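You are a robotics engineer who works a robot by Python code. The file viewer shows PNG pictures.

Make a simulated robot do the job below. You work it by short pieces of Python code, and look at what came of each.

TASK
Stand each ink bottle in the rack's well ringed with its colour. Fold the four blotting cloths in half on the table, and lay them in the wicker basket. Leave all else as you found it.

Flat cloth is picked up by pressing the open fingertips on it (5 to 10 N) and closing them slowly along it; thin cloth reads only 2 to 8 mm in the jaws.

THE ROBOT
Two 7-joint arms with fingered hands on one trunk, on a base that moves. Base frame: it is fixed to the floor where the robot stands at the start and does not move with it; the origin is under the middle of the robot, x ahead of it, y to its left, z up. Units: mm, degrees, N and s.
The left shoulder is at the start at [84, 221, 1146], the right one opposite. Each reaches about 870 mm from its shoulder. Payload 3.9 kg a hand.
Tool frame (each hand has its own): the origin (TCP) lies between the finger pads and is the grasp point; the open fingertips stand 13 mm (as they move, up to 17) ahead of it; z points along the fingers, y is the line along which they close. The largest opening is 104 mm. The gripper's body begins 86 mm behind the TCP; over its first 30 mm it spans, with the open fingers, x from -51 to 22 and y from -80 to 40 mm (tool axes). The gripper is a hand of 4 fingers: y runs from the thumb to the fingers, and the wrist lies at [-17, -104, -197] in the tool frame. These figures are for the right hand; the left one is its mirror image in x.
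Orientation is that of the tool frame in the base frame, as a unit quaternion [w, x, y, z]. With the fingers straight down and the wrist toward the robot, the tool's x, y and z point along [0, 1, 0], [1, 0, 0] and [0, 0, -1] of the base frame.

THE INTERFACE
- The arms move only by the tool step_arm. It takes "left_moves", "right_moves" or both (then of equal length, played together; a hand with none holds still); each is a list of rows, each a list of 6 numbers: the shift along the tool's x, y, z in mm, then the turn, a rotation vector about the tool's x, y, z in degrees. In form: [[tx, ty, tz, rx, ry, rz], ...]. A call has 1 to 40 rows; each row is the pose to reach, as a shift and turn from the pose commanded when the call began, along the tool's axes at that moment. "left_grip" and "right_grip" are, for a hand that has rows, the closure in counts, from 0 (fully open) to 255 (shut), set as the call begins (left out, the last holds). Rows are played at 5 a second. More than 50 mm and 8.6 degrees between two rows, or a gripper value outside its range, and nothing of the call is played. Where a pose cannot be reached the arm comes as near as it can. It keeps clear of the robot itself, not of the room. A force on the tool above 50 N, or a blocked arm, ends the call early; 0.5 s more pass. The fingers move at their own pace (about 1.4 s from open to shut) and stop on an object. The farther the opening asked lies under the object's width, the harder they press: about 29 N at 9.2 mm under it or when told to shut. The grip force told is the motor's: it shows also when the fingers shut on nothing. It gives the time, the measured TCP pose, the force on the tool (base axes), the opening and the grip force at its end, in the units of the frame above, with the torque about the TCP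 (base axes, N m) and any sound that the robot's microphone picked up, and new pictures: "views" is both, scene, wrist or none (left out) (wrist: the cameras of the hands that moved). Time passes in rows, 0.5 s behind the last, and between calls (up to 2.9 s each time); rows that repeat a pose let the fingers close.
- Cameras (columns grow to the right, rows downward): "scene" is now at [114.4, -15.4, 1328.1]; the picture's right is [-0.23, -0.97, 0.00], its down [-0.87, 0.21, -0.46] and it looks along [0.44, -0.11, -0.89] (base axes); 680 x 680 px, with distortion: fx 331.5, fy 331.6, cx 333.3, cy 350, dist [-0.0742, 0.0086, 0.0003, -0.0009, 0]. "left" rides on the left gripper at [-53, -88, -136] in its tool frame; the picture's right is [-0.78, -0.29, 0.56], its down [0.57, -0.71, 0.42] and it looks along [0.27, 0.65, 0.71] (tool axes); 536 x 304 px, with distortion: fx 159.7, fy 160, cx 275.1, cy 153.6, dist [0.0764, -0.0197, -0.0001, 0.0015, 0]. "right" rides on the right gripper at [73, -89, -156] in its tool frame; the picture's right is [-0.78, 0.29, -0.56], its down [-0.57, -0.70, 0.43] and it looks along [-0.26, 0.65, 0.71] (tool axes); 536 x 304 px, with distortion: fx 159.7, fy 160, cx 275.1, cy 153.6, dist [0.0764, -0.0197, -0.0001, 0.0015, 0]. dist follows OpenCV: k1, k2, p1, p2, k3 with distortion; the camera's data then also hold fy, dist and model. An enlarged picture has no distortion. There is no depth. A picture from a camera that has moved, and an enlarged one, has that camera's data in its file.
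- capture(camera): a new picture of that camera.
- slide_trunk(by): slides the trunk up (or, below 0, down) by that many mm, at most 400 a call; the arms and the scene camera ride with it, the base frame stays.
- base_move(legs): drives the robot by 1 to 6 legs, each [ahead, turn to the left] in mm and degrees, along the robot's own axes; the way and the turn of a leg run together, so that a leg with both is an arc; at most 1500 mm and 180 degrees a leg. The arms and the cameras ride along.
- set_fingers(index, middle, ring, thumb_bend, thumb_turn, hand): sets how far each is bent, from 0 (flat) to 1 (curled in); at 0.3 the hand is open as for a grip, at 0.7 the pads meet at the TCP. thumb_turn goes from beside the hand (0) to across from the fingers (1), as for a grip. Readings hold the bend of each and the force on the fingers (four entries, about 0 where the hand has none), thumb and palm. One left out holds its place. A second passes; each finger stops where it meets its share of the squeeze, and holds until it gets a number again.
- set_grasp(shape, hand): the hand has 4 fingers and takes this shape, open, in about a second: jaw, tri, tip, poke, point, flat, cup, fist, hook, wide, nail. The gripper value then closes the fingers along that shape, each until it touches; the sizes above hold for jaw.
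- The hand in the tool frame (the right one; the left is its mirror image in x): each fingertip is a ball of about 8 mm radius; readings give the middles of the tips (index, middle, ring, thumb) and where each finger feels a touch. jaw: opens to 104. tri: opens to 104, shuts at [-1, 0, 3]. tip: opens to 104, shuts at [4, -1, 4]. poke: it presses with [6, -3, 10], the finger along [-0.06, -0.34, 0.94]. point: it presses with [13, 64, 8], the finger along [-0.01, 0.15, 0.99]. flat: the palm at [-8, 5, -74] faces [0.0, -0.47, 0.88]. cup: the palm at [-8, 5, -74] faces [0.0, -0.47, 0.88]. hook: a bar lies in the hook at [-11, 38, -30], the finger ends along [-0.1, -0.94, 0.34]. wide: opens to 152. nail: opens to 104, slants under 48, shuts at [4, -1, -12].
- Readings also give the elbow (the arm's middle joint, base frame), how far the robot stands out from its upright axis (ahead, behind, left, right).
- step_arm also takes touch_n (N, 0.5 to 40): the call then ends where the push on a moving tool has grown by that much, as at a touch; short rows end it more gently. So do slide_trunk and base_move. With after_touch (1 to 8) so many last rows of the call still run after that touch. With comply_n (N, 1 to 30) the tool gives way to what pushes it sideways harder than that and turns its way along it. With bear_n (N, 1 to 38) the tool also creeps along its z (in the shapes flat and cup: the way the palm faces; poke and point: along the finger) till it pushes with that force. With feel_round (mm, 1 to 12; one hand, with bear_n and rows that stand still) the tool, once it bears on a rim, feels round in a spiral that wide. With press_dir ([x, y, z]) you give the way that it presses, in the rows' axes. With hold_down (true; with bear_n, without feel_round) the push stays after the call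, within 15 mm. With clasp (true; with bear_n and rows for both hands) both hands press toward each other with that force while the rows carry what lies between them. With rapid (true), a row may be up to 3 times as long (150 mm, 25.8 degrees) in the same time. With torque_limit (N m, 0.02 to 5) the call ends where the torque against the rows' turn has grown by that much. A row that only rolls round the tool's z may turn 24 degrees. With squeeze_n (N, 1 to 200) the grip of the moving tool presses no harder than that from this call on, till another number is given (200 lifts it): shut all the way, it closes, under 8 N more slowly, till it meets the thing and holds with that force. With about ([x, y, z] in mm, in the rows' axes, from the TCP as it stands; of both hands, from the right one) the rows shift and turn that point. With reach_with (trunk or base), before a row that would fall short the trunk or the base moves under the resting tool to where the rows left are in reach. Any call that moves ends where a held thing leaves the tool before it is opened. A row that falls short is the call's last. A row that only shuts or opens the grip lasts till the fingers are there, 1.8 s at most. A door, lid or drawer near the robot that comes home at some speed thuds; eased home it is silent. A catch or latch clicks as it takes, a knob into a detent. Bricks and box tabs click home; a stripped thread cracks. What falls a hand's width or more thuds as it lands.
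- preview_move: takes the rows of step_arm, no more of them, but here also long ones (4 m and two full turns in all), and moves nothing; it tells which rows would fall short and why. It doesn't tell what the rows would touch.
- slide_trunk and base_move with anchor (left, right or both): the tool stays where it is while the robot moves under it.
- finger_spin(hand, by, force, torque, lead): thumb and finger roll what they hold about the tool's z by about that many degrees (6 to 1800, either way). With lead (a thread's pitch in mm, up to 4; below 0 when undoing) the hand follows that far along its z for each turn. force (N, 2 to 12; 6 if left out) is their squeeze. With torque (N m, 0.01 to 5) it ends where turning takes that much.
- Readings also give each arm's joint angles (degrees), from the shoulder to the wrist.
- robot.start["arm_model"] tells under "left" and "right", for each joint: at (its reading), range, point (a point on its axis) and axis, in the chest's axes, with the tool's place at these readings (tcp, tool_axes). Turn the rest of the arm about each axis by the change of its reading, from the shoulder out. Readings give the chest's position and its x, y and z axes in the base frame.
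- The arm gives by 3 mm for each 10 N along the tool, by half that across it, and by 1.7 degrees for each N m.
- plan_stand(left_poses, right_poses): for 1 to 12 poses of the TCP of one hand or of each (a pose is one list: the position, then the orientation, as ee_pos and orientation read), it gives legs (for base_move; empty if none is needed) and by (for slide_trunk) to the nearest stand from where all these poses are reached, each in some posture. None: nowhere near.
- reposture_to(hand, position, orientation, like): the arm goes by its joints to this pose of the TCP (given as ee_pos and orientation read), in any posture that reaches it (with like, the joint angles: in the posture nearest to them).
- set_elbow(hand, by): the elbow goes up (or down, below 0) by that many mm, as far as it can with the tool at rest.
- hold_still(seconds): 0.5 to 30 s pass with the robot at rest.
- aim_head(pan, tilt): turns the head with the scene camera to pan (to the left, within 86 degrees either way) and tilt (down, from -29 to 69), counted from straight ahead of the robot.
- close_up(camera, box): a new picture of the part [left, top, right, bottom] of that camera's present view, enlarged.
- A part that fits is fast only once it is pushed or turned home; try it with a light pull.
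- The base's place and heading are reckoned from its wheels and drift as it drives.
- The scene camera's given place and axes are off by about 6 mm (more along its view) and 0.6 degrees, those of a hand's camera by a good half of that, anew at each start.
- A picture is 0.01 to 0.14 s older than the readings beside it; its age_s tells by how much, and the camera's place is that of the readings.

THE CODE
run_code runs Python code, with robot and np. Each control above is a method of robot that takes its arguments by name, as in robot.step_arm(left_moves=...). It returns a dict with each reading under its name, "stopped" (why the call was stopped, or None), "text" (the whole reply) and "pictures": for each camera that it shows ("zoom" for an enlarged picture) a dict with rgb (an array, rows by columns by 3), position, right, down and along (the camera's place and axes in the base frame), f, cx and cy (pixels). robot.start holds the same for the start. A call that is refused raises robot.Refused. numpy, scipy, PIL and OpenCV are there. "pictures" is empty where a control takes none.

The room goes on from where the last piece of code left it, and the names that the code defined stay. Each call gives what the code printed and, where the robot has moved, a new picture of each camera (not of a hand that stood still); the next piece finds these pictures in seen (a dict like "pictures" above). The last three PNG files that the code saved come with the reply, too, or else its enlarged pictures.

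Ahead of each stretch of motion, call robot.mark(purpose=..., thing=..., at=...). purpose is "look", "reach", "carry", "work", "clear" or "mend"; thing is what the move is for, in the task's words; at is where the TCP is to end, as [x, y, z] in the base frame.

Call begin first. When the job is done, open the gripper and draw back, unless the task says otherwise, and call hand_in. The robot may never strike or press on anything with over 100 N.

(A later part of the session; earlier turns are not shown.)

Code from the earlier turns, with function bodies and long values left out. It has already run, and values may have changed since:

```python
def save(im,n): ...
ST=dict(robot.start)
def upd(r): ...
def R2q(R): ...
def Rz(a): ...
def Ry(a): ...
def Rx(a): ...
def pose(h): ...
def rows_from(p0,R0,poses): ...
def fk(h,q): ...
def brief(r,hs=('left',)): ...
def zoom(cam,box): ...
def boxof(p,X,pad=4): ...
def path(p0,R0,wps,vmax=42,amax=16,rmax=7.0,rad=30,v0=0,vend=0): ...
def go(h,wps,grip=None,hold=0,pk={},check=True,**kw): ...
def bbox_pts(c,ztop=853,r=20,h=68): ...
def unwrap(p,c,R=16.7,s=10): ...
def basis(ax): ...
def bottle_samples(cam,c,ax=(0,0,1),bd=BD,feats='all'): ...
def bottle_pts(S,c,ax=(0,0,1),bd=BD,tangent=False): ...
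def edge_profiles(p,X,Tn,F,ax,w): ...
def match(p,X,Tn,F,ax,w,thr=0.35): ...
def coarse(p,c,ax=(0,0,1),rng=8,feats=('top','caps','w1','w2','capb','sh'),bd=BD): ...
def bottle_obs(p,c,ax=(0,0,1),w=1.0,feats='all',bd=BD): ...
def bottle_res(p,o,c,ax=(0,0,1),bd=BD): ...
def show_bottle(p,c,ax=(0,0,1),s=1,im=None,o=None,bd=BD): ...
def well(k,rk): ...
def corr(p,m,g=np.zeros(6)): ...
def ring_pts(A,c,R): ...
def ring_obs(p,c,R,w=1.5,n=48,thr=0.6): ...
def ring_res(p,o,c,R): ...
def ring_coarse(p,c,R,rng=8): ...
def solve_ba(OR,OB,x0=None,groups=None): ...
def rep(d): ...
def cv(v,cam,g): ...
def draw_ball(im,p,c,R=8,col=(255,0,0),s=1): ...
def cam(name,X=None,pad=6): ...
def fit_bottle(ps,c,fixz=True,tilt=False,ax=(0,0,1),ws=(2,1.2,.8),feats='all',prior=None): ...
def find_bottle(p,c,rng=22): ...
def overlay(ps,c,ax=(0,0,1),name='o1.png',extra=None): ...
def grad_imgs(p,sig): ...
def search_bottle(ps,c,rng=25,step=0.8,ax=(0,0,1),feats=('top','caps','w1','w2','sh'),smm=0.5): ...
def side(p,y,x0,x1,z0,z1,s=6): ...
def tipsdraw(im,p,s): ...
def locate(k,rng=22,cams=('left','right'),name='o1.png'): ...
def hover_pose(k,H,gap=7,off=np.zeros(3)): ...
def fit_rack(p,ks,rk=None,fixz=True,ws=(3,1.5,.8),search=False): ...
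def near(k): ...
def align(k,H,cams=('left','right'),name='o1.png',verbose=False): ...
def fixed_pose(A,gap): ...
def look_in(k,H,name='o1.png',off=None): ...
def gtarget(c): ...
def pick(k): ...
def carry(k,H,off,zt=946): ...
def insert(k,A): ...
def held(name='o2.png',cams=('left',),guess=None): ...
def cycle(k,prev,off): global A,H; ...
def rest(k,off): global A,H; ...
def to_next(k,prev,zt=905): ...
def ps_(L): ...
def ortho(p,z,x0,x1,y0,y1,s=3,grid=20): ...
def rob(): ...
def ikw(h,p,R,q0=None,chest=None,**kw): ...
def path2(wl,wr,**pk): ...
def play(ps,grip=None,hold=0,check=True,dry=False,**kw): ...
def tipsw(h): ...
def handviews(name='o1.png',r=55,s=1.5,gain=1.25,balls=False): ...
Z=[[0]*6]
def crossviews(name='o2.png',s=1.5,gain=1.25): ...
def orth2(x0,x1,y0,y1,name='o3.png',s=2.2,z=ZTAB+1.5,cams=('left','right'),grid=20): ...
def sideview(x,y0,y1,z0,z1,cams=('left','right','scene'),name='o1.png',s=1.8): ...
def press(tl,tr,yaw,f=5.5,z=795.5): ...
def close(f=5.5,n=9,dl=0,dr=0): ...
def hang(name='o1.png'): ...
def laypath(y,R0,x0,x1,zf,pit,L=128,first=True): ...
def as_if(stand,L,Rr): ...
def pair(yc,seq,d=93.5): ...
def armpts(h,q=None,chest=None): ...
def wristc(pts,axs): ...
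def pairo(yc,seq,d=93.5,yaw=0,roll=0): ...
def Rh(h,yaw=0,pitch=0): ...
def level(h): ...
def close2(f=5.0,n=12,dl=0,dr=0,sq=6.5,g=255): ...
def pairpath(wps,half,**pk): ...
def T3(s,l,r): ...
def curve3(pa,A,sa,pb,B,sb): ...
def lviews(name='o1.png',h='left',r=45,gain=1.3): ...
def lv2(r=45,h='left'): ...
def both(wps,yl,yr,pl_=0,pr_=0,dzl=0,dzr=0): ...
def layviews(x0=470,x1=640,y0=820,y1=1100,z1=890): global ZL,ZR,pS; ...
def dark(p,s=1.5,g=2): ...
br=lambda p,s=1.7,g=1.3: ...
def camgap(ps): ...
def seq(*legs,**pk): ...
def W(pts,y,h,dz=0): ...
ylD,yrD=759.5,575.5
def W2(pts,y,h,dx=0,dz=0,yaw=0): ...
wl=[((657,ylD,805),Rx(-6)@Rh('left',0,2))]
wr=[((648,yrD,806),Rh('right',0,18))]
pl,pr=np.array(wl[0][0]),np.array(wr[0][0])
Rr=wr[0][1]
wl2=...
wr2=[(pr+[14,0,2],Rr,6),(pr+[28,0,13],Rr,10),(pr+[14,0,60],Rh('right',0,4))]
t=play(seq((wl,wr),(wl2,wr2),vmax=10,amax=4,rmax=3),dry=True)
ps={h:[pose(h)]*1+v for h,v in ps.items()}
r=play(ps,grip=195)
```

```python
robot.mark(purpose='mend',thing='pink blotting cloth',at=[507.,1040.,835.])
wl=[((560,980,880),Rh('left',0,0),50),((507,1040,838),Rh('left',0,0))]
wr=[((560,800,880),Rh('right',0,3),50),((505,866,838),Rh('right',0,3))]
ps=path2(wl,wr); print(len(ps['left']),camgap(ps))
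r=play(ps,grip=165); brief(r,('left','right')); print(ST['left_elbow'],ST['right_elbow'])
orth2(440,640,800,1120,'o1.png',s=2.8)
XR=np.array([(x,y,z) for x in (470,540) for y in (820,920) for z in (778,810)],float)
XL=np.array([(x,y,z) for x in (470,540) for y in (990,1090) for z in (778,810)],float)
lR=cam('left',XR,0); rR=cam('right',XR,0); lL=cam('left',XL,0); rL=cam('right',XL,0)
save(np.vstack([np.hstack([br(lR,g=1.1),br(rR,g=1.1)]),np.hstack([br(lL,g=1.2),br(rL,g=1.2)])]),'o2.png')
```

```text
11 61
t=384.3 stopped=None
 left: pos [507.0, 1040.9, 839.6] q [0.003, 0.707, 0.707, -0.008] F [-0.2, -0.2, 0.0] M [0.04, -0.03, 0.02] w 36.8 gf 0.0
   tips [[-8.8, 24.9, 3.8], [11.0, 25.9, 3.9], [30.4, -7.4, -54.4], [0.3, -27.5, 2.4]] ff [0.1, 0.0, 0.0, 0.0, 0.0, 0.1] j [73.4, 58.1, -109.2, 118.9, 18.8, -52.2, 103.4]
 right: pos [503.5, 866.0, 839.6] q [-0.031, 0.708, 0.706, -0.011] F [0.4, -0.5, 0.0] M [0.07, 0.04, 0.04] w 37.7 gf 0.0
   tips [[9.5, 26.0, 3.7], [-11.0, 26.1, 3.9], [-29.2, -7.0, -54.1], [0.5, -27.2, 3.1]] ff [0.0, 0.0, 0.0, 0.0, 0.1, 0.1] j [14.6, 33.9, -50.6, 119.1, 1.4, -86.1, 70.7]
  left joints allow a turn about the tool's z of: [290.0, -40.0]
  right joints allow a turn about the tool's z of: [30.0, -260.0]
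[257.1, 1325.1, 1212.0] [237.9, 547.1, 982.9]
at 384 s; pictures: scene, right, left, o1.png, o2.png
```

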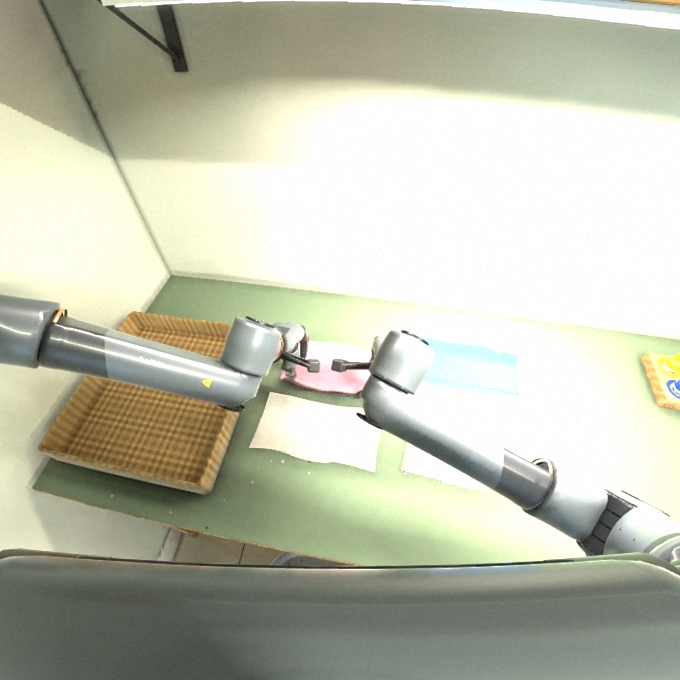

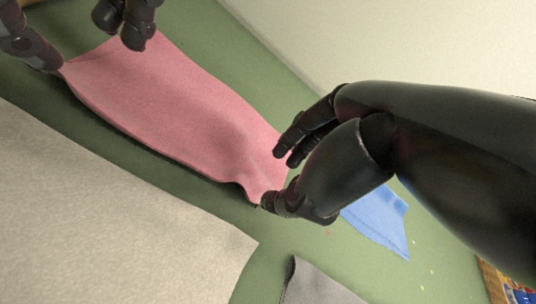

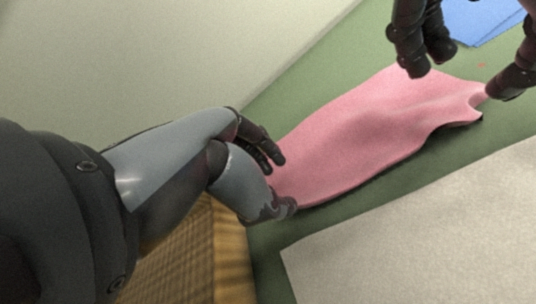

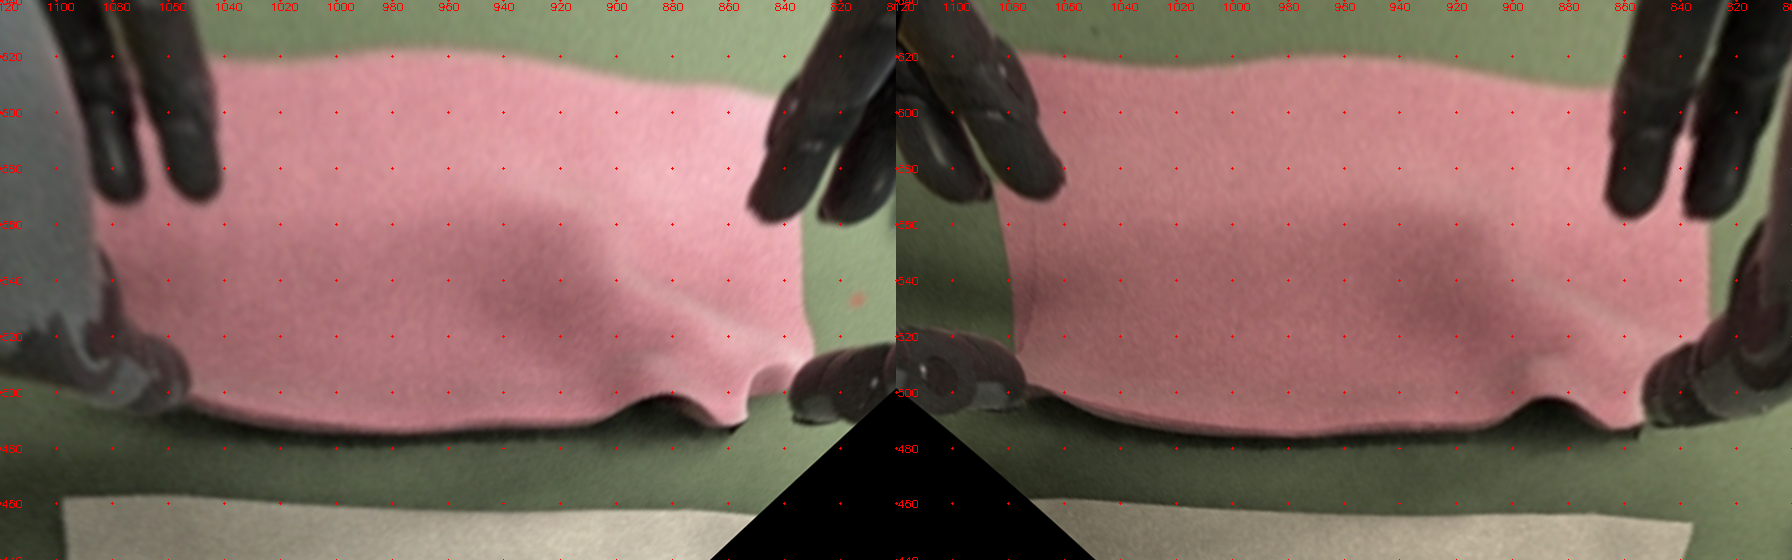

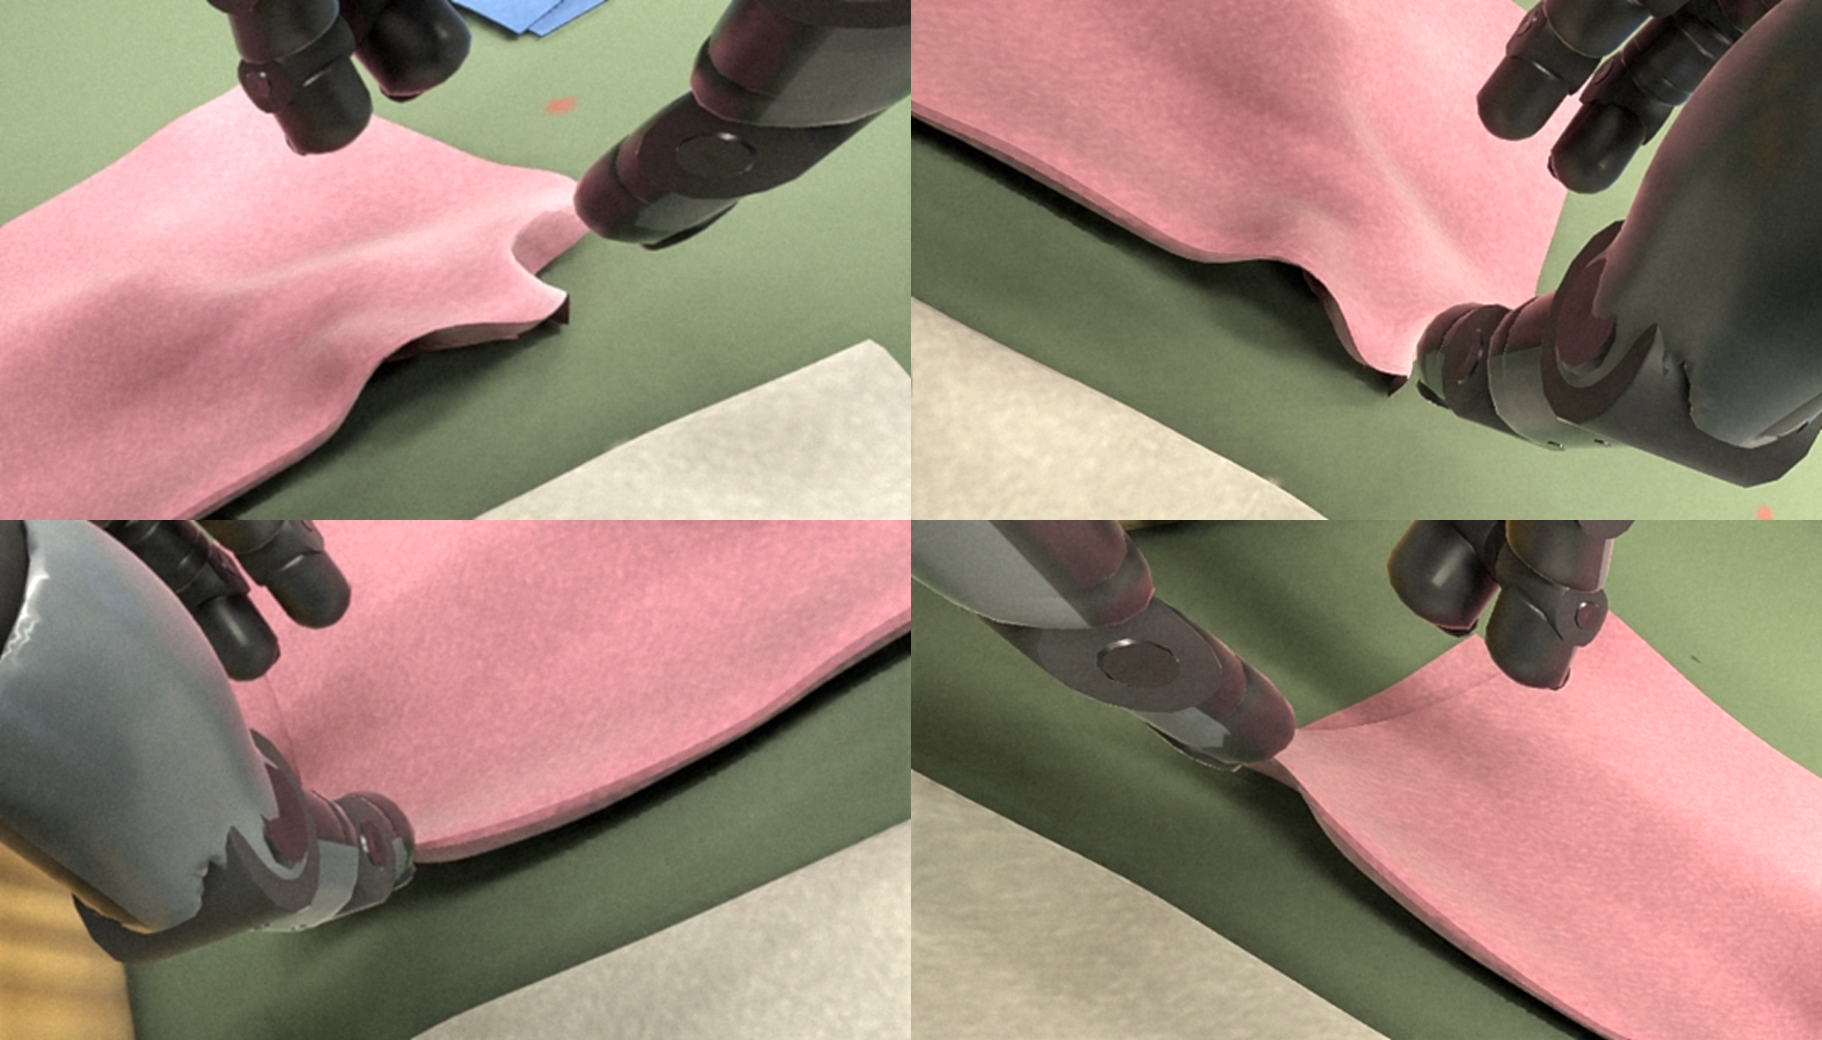

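```python
r=upd(robot.set_elbow(hand='left',by=-200)); print(ST['left_elbow'],ST['left_joint angles'],ST['left_ee_pos'])
robot.mark(purpose='mend',thing='pink blotting cloth',at=[505.,1040.,794.])
wl=[((505,1040,799),Rh('left',0,0))]; wr=[((503.5,868,799),Rh('right',0,0))]
ps=path2(wl,wr,vmax=16,amax=7); print(camgap(ps))
play(ps)
r=upd(robot.step_arm(left_moves=Z*6,right_moves=Z*6,bear_n=3.5)); brief(r,('left','right')); print(level('left'),level('right'))
crossviews('o2.png',gain=1.15); orth2(440,640,800,1120,'o1.png',s=2.8)
```

```text
[144.8, 1294.2, 1019.1] [22.6, 42.2, -54.4, 116.4, 12.2, -70.0, 59.2] [507.2, 1041.3, 839.0]
57
t=388.8 stopped=None
 left: pos [505.3, 1039.8, 791.9] q [0.008, 0.708, 0.706, -0.008] F [0.1, -0.2, 1.2] M [0.04, 0.01, 0.01] w 36.8 gf 0.1
   tips [[-8.8, 24.9, 3.8], [11.0, 25.9, 3.9], [30.4, -7.4, -54.4], [0.3, -27.5, 2.4]] ff [0.0, 0.0, 0.0, 0.2, 0.1, 0.1] j [19.9, 40.0, -57.0, 110.1, 6.8, -63.3, 60.7]
 right: pos [503.6, 868.4, 792.5] q [-0.011, 0.705, 0.71, 0.007] F [1.1, -0.7, 3.2] M [0.04, -0.07, 0.04] w 38.1 gf 0.1
   tips [[9.5, 26.0, 3.7], [-11.2, 27.4, 4.4], [-29.2, -7.0, -54.1], [0.5, -27.2, 3.1]] ff [0.0, 0.1, 0.1, 0.0, 0.0, 0.1] j [12.0, 33.2, -54.4, 112.5, -6.1, -77.5, 73.9]
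  left_mean force: [0.06, -0.18, 0.32]
  right_mean force: [0.45, -0.54, 0.57]
  left joints allow a turn about the tool's z of: [230.0, -20.0]
  right joints allow a turn about the tool's z of: [30.0, -260.0]
-9.3 17.8
at 389 s; pictures: scene, right, left, o2.png, o1.png
```

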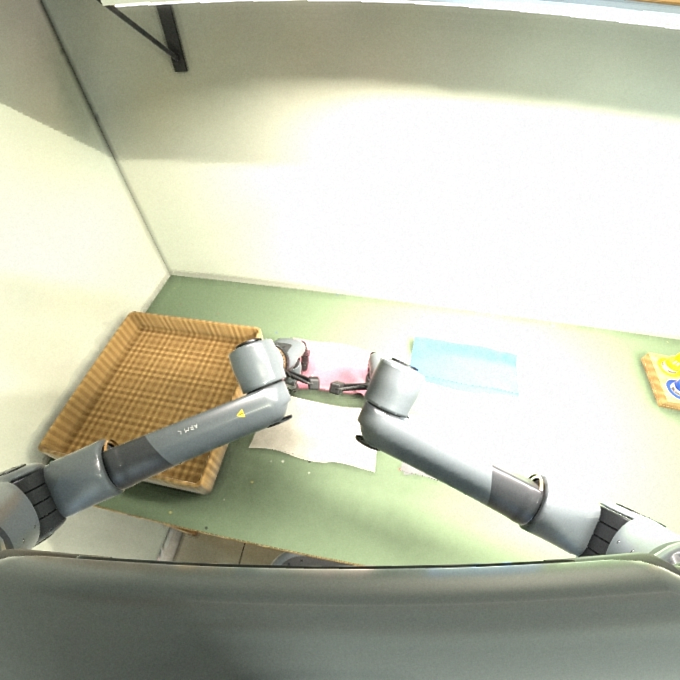

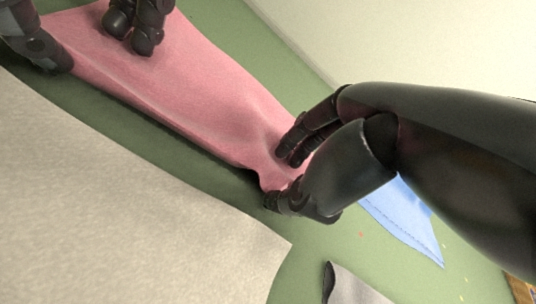

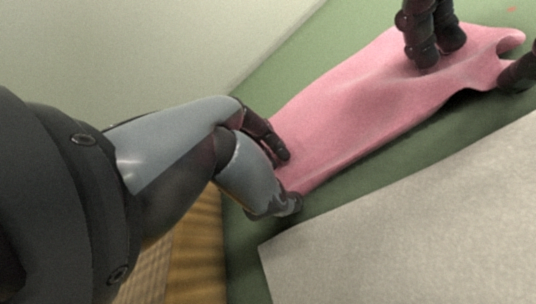

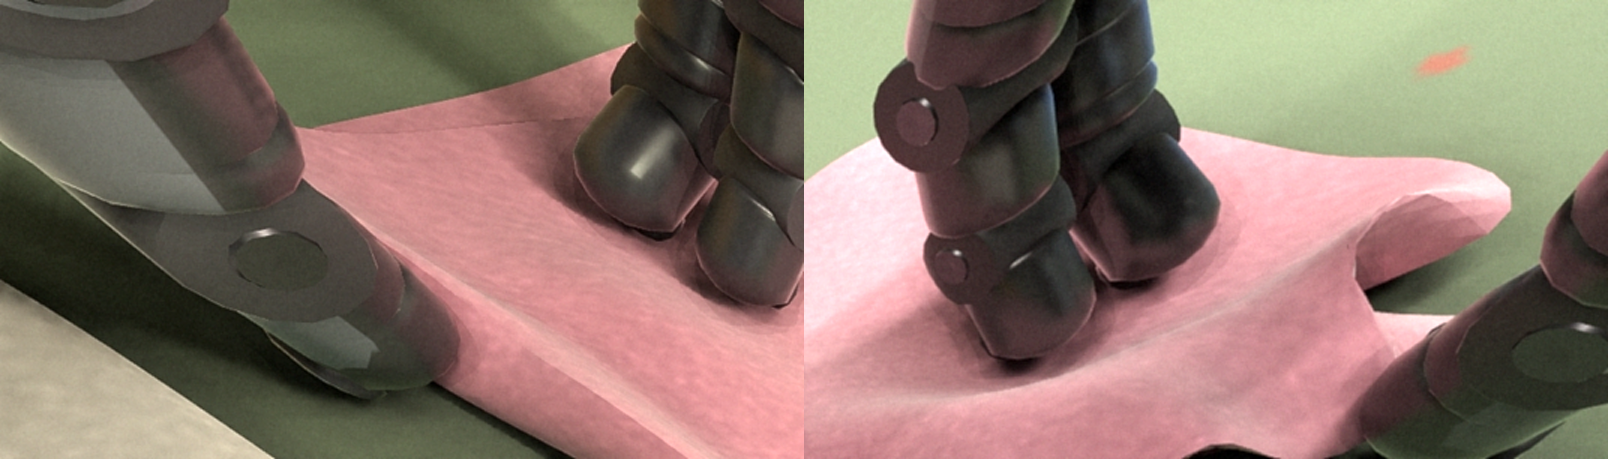

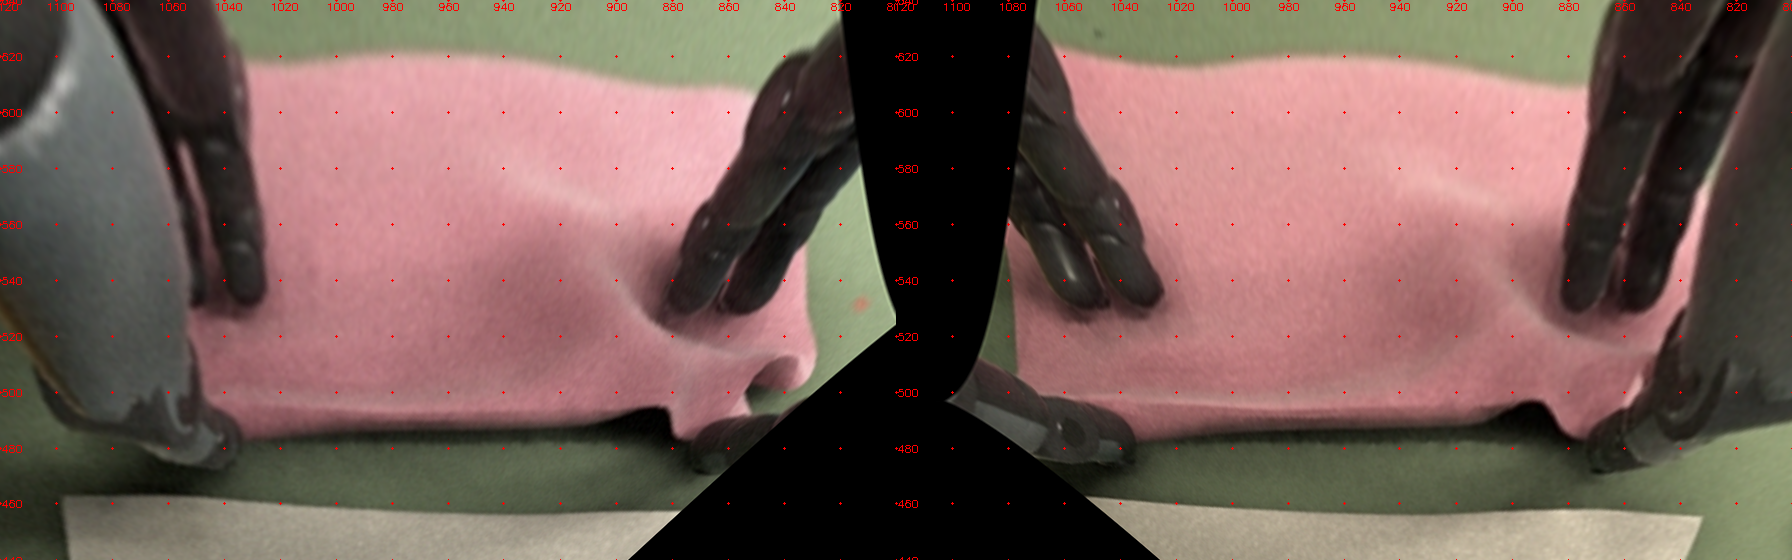

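```python
def shift_close(dx,g,n=3,f=3.5,dy=0,dl=0,dr=0,sq=7,dxr=None):
    a={}
    for h,d,ddx in (('left',dl,dx),('right',dr,dx if dxr is None else dxr)):
        p0,R0=pose(h); a[h+'_moves']=rows_from(p0,R0,[(p0+np.array([ddx,dy,0])*min(1,(i+1)/max(1,n-1)),Ry(d)@R0) for i in range(n)])
    return upd(robot.step_arm(**a,bear_n=f,left_grip=g,right_grip=g,squeeze_n=sq))
robot.mark(purpose='mend',thing='pink blotting cloth',at=[484.,1044.,792.])
r=shift_close(-9,196,n=4,dy=2,dl=1.5,dr=0.5); brief(r,('left','right')); print(level('left'),level('right'))
crossviews('o2.png',gain=1.15); orth2(440,640,800,1120,'o1.png',s=2.8)
```

```text
t=390.1 stopped=None
 left: pos [495.5, 1040.6, 791.2] q [-0.001, 0.708, 0.706, -0.018] F [0.3, -0.4, 2.6] M [0.0, -0.03, -0.02] w 20.2 gf 2.4
   tips [[-8.3, 14.7, 2.5], [10.3, 16.1, 3.1], [30.2, -6.9, -60.3], [0.2, -13.8, 1.9]] ff [0.0, 0.0, 0.0, 0.0, 0.0, 0.0] j [19.3, 40.7, -56.8, 111.5, 8.2, -64.6, 60.2]
 right: pos [494.5, 870.6, 791.7] q [-0.016, 0.705, 0.709, 0.006] F [1.5, -0.4, 2.9] M [0.07, -0.02, 0.04] w 23.7 gf 5.7
   tips [[8.2, 18.2, 2.6], [-11.0, 18.4, 2.7], [-28.7, -7.6, -58.7], [0.9, -13.2, 1.1]] ff [0.0, 0.0, 0.0, 0.0, 0.0, 0.0] j [11.1, 33.0, -54.7, 113.4, -6.4, -78.0, 74.2]
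  left joints allow a turn about the tool's z of: [230.0, -20.0]
  right joints allow a turn about the tool's z of: [30.0, -260.0]
10.2 0.7
at 390 s; pictures: scene, right, left, o2.png, o1.png
```

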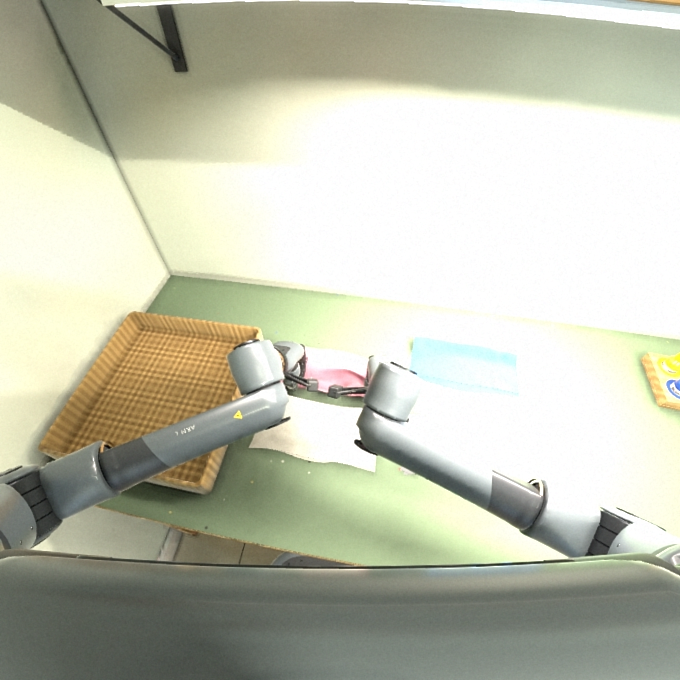

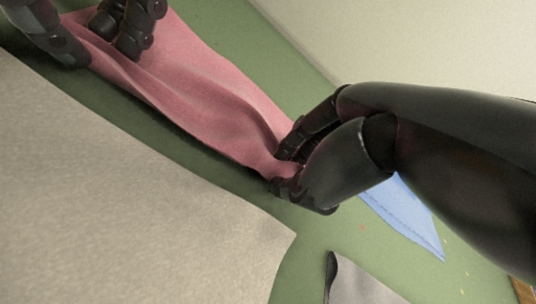

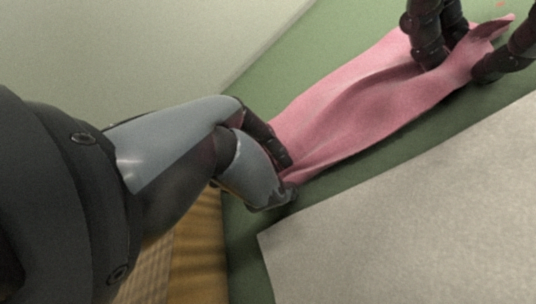

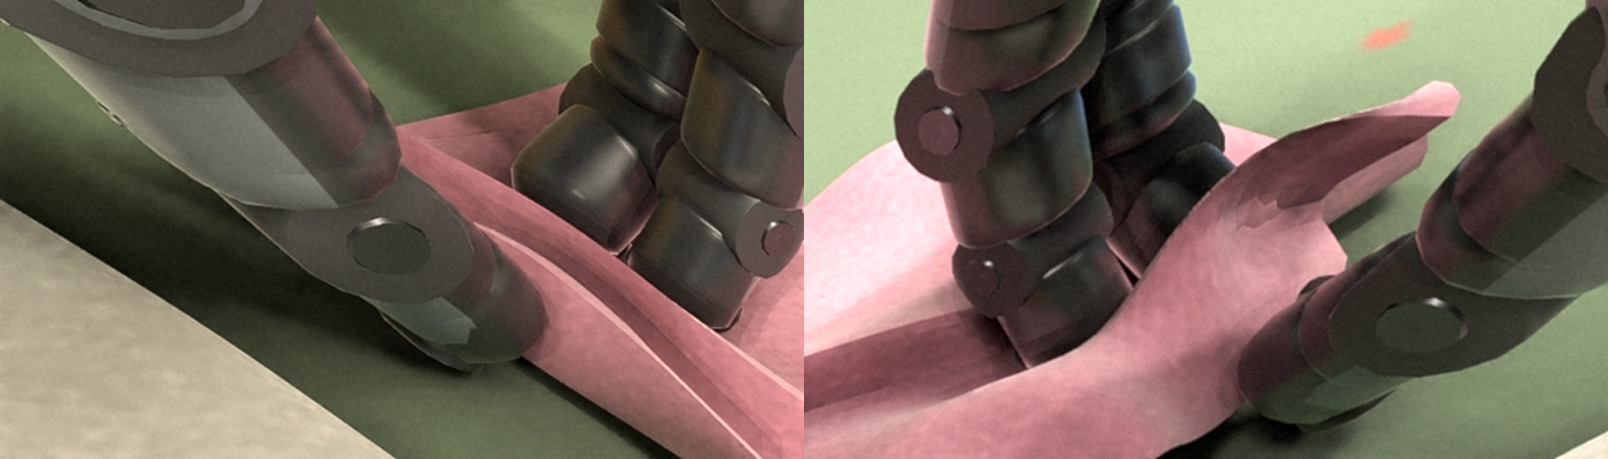

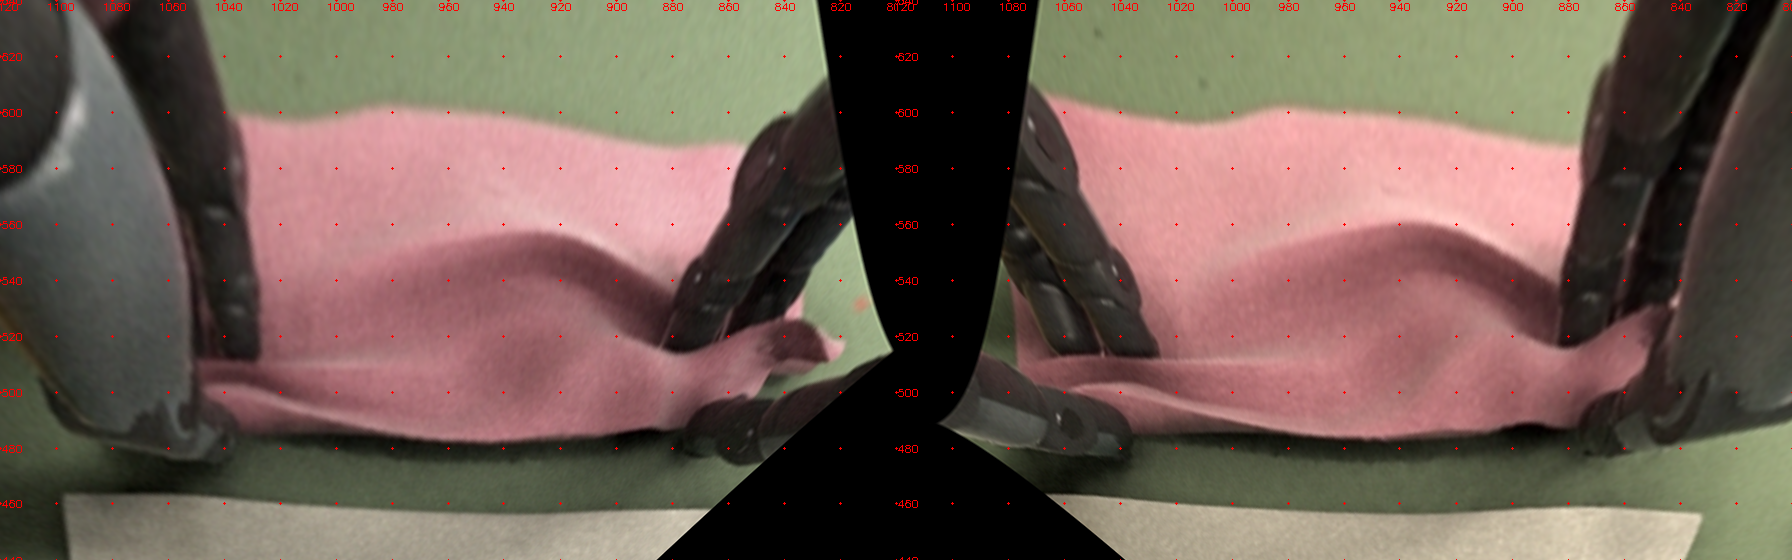

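```python
r=shift_close(-6,225,n=3,dy=1); print(ST['stopped'],ST['left_fingertips'],ST['right_fingertips'])
r=shift_close(-3,255,n=5,dy=1,sq=20); brief(r,('left','right')); print(level('left'),level('right'))
crossviews('o2.png',gain=1.15); orth2(440,640,800,1120,'o1.png',s=2.8)
```

```text
None [[-7.9, 9.8, 1.7], [10.7, 11.1, 2.4], [30.4, -5.0, -63.1], [-0.8, -8.6, 1.0]] [[7.8, 13.1, 3.3], [-11.4, 13.5, 2.1], [-29.9, -4.6, -64.0], [0.1, -7.7, 1.0]]
t=393.3 stopped=None
 left: pos [487.4, 1042.6, 791.1] q [0.0, 0.708, 0.706, -0.017] F [0.6, -0.3, 4.4] M [-0.01, -0.04, -0.01] w 3.0 gf 19.9
   tips [[-7.2, 7.8, 3.0], [11.3, 5.3, 2.1], [29.3, -4.6, -62.9], [-0.7, -6.5, 1.3]] ff [0.1, 0.0, 0.0, 0.0, 0.0, 0.1] j [18.0, 41.6, -56.7, 113.0, 7.3, -64.6, 60.5]
 right: pos [486.0, 872.5, 792.0] q [-0.016, 0.705, 0.709, 0.005] F [1.8, -1.4, 3.5] M [0.07, 0.03, 0.04] w 7.5 gf 19.7
   tips [[7.7, 11.5, 3.5], [-11.2, 9.1, 2.5], [-29.8, -3.3, -64.3], [0.3, -5.3, -0.6]] ff [0.1, 0.1, 0.0, 0.1, 0.0, 0.0] j [10.4, 32.9, -55.3, 114.3, -7.4, -78.7, 74.5]
  left joints allow a turn about the tool's z of: [230.0, -20.0]
  right joints allow a turn about the tool's z of: [30.0, -270.0]
7.5 -14.7
at 393 s; pictures: scene, right, left, o2.png, o1.png
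```

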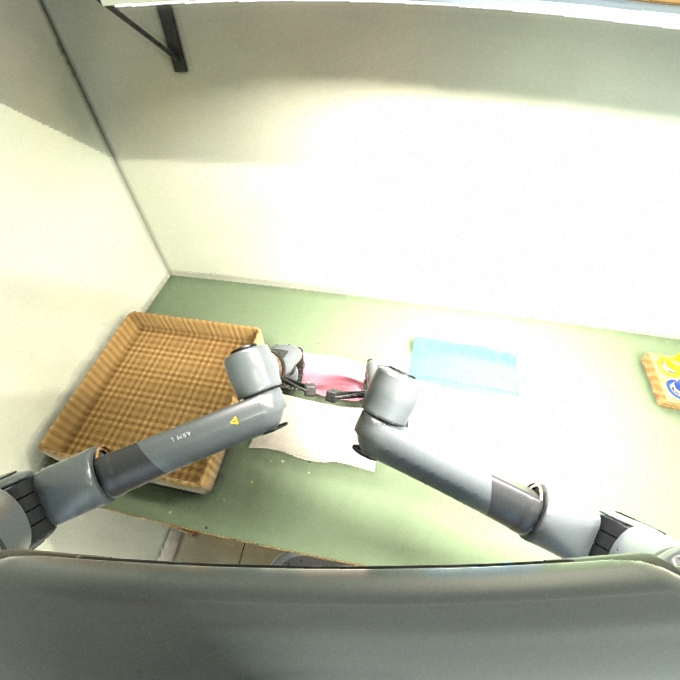

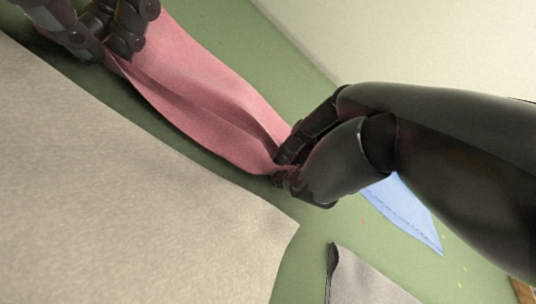

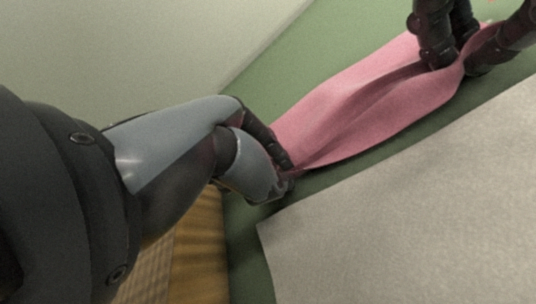

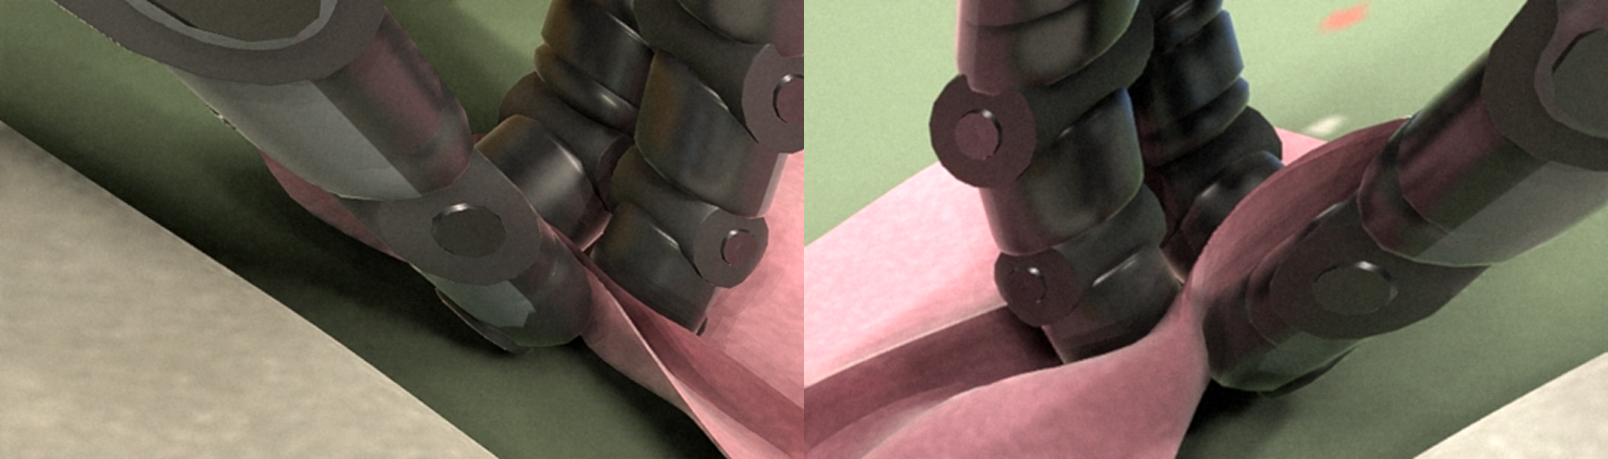

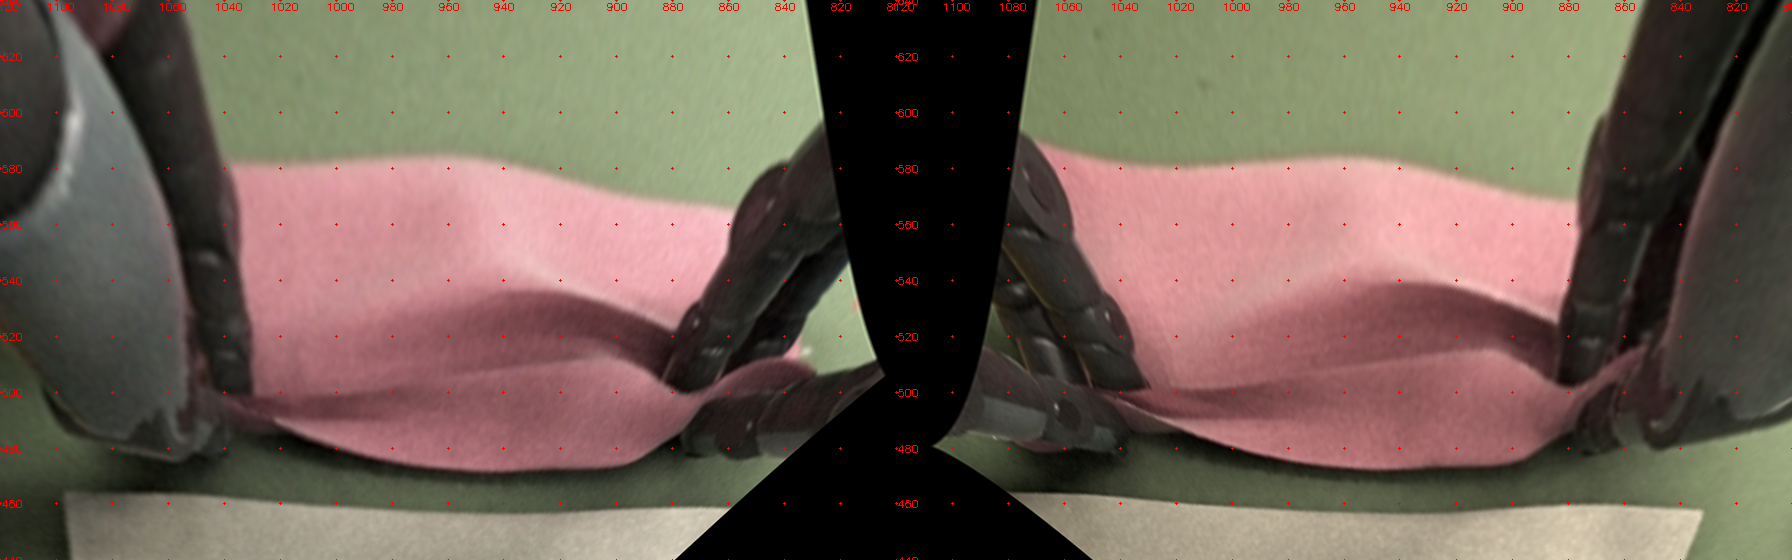

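```python
robot.mark(purpose='mend',thing='pink blotting cloth',at=[620.,1044.,935.])
ylB,yrB=1046.,877.5
wl=[((497,1043,830),Rh('left',0,-2),25),((560,1045,905),Rh('left',0,-6),30),((625,ylB,935),Rh('left',0,-10))]
wr=[((496,874,831),Rh('right',0,0),25),((560,876.5,905),Rh('right',0,-2),30),((625,yrB,935),Rh('right',0,-5))]
ps=path2(wl,wr,vmax=18,amax=4,rmax=3)
print(len(ps['left']),camgap(ps),np.round([np.linalg.norm(a[0]-b[0]) for a,b in zip(ps['left'],ps['right'])]))
r=play(ps,hold=2); brief(r,('left','right'))
layviews(570,690,820,1100,940)
```

```text
16 56 [170. 170. 170. 169. 169. 169. 169. 169. 169. 169. 169. 169. 169. 169. 169. 168.]
t=397.2 stopped=None
 left: pos [625.4, 1046.6, 932.4] q [0.064, 0.704, 0.705, 0.053] F [0.0, -0.2, -0.1] M [0.03, 0.01, 0.01] w 1.6 gf 19.9
   tips [[-6.6, 7.0, 4.0], [10.8, 5.1, 1.7], [29.3, -4.6, -62.9], [-1.3, -6.8, 2.0]] ff [0.1, 0.0, 0.0, 0.0, 0.0, 0.0] j [36.4, 36.7, -48.6, 105.2, 16.0, -67.6, 54.6]
 right: pos [624.6, 877.7, 933.3] q [0.022, 0.707, 0.706, 0.036] F [0.3, -0.7, -0.2] M [0.09, 0.02, 0.05] w 5.5 gf 19.7
   tips [[7.8, 10.5, 3.0], [-11.2, 9.1, 2.5], [-29.8, -3.3, -64.3], [0.0, -6.4, 0.6]] ff [0.0, 0.1, 0.0, 0.0, 0.0, 0.1] j [30.3, 29.7, -42.1, 108.2, 6.8, -86.4, 62.9]
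  left_mean force: [0.03, -0.24, 0.09]
  right_mean force: [0.21, -0.61, -0.14]
  left joints allow a turn about the tool's z of: [210.0, -30.0]
  right joints allow a turn about the tool's z of: [20.0, -240.0]
at 397 s; pictures: scene, right, left, o3.png, o1.png, o2.png
```

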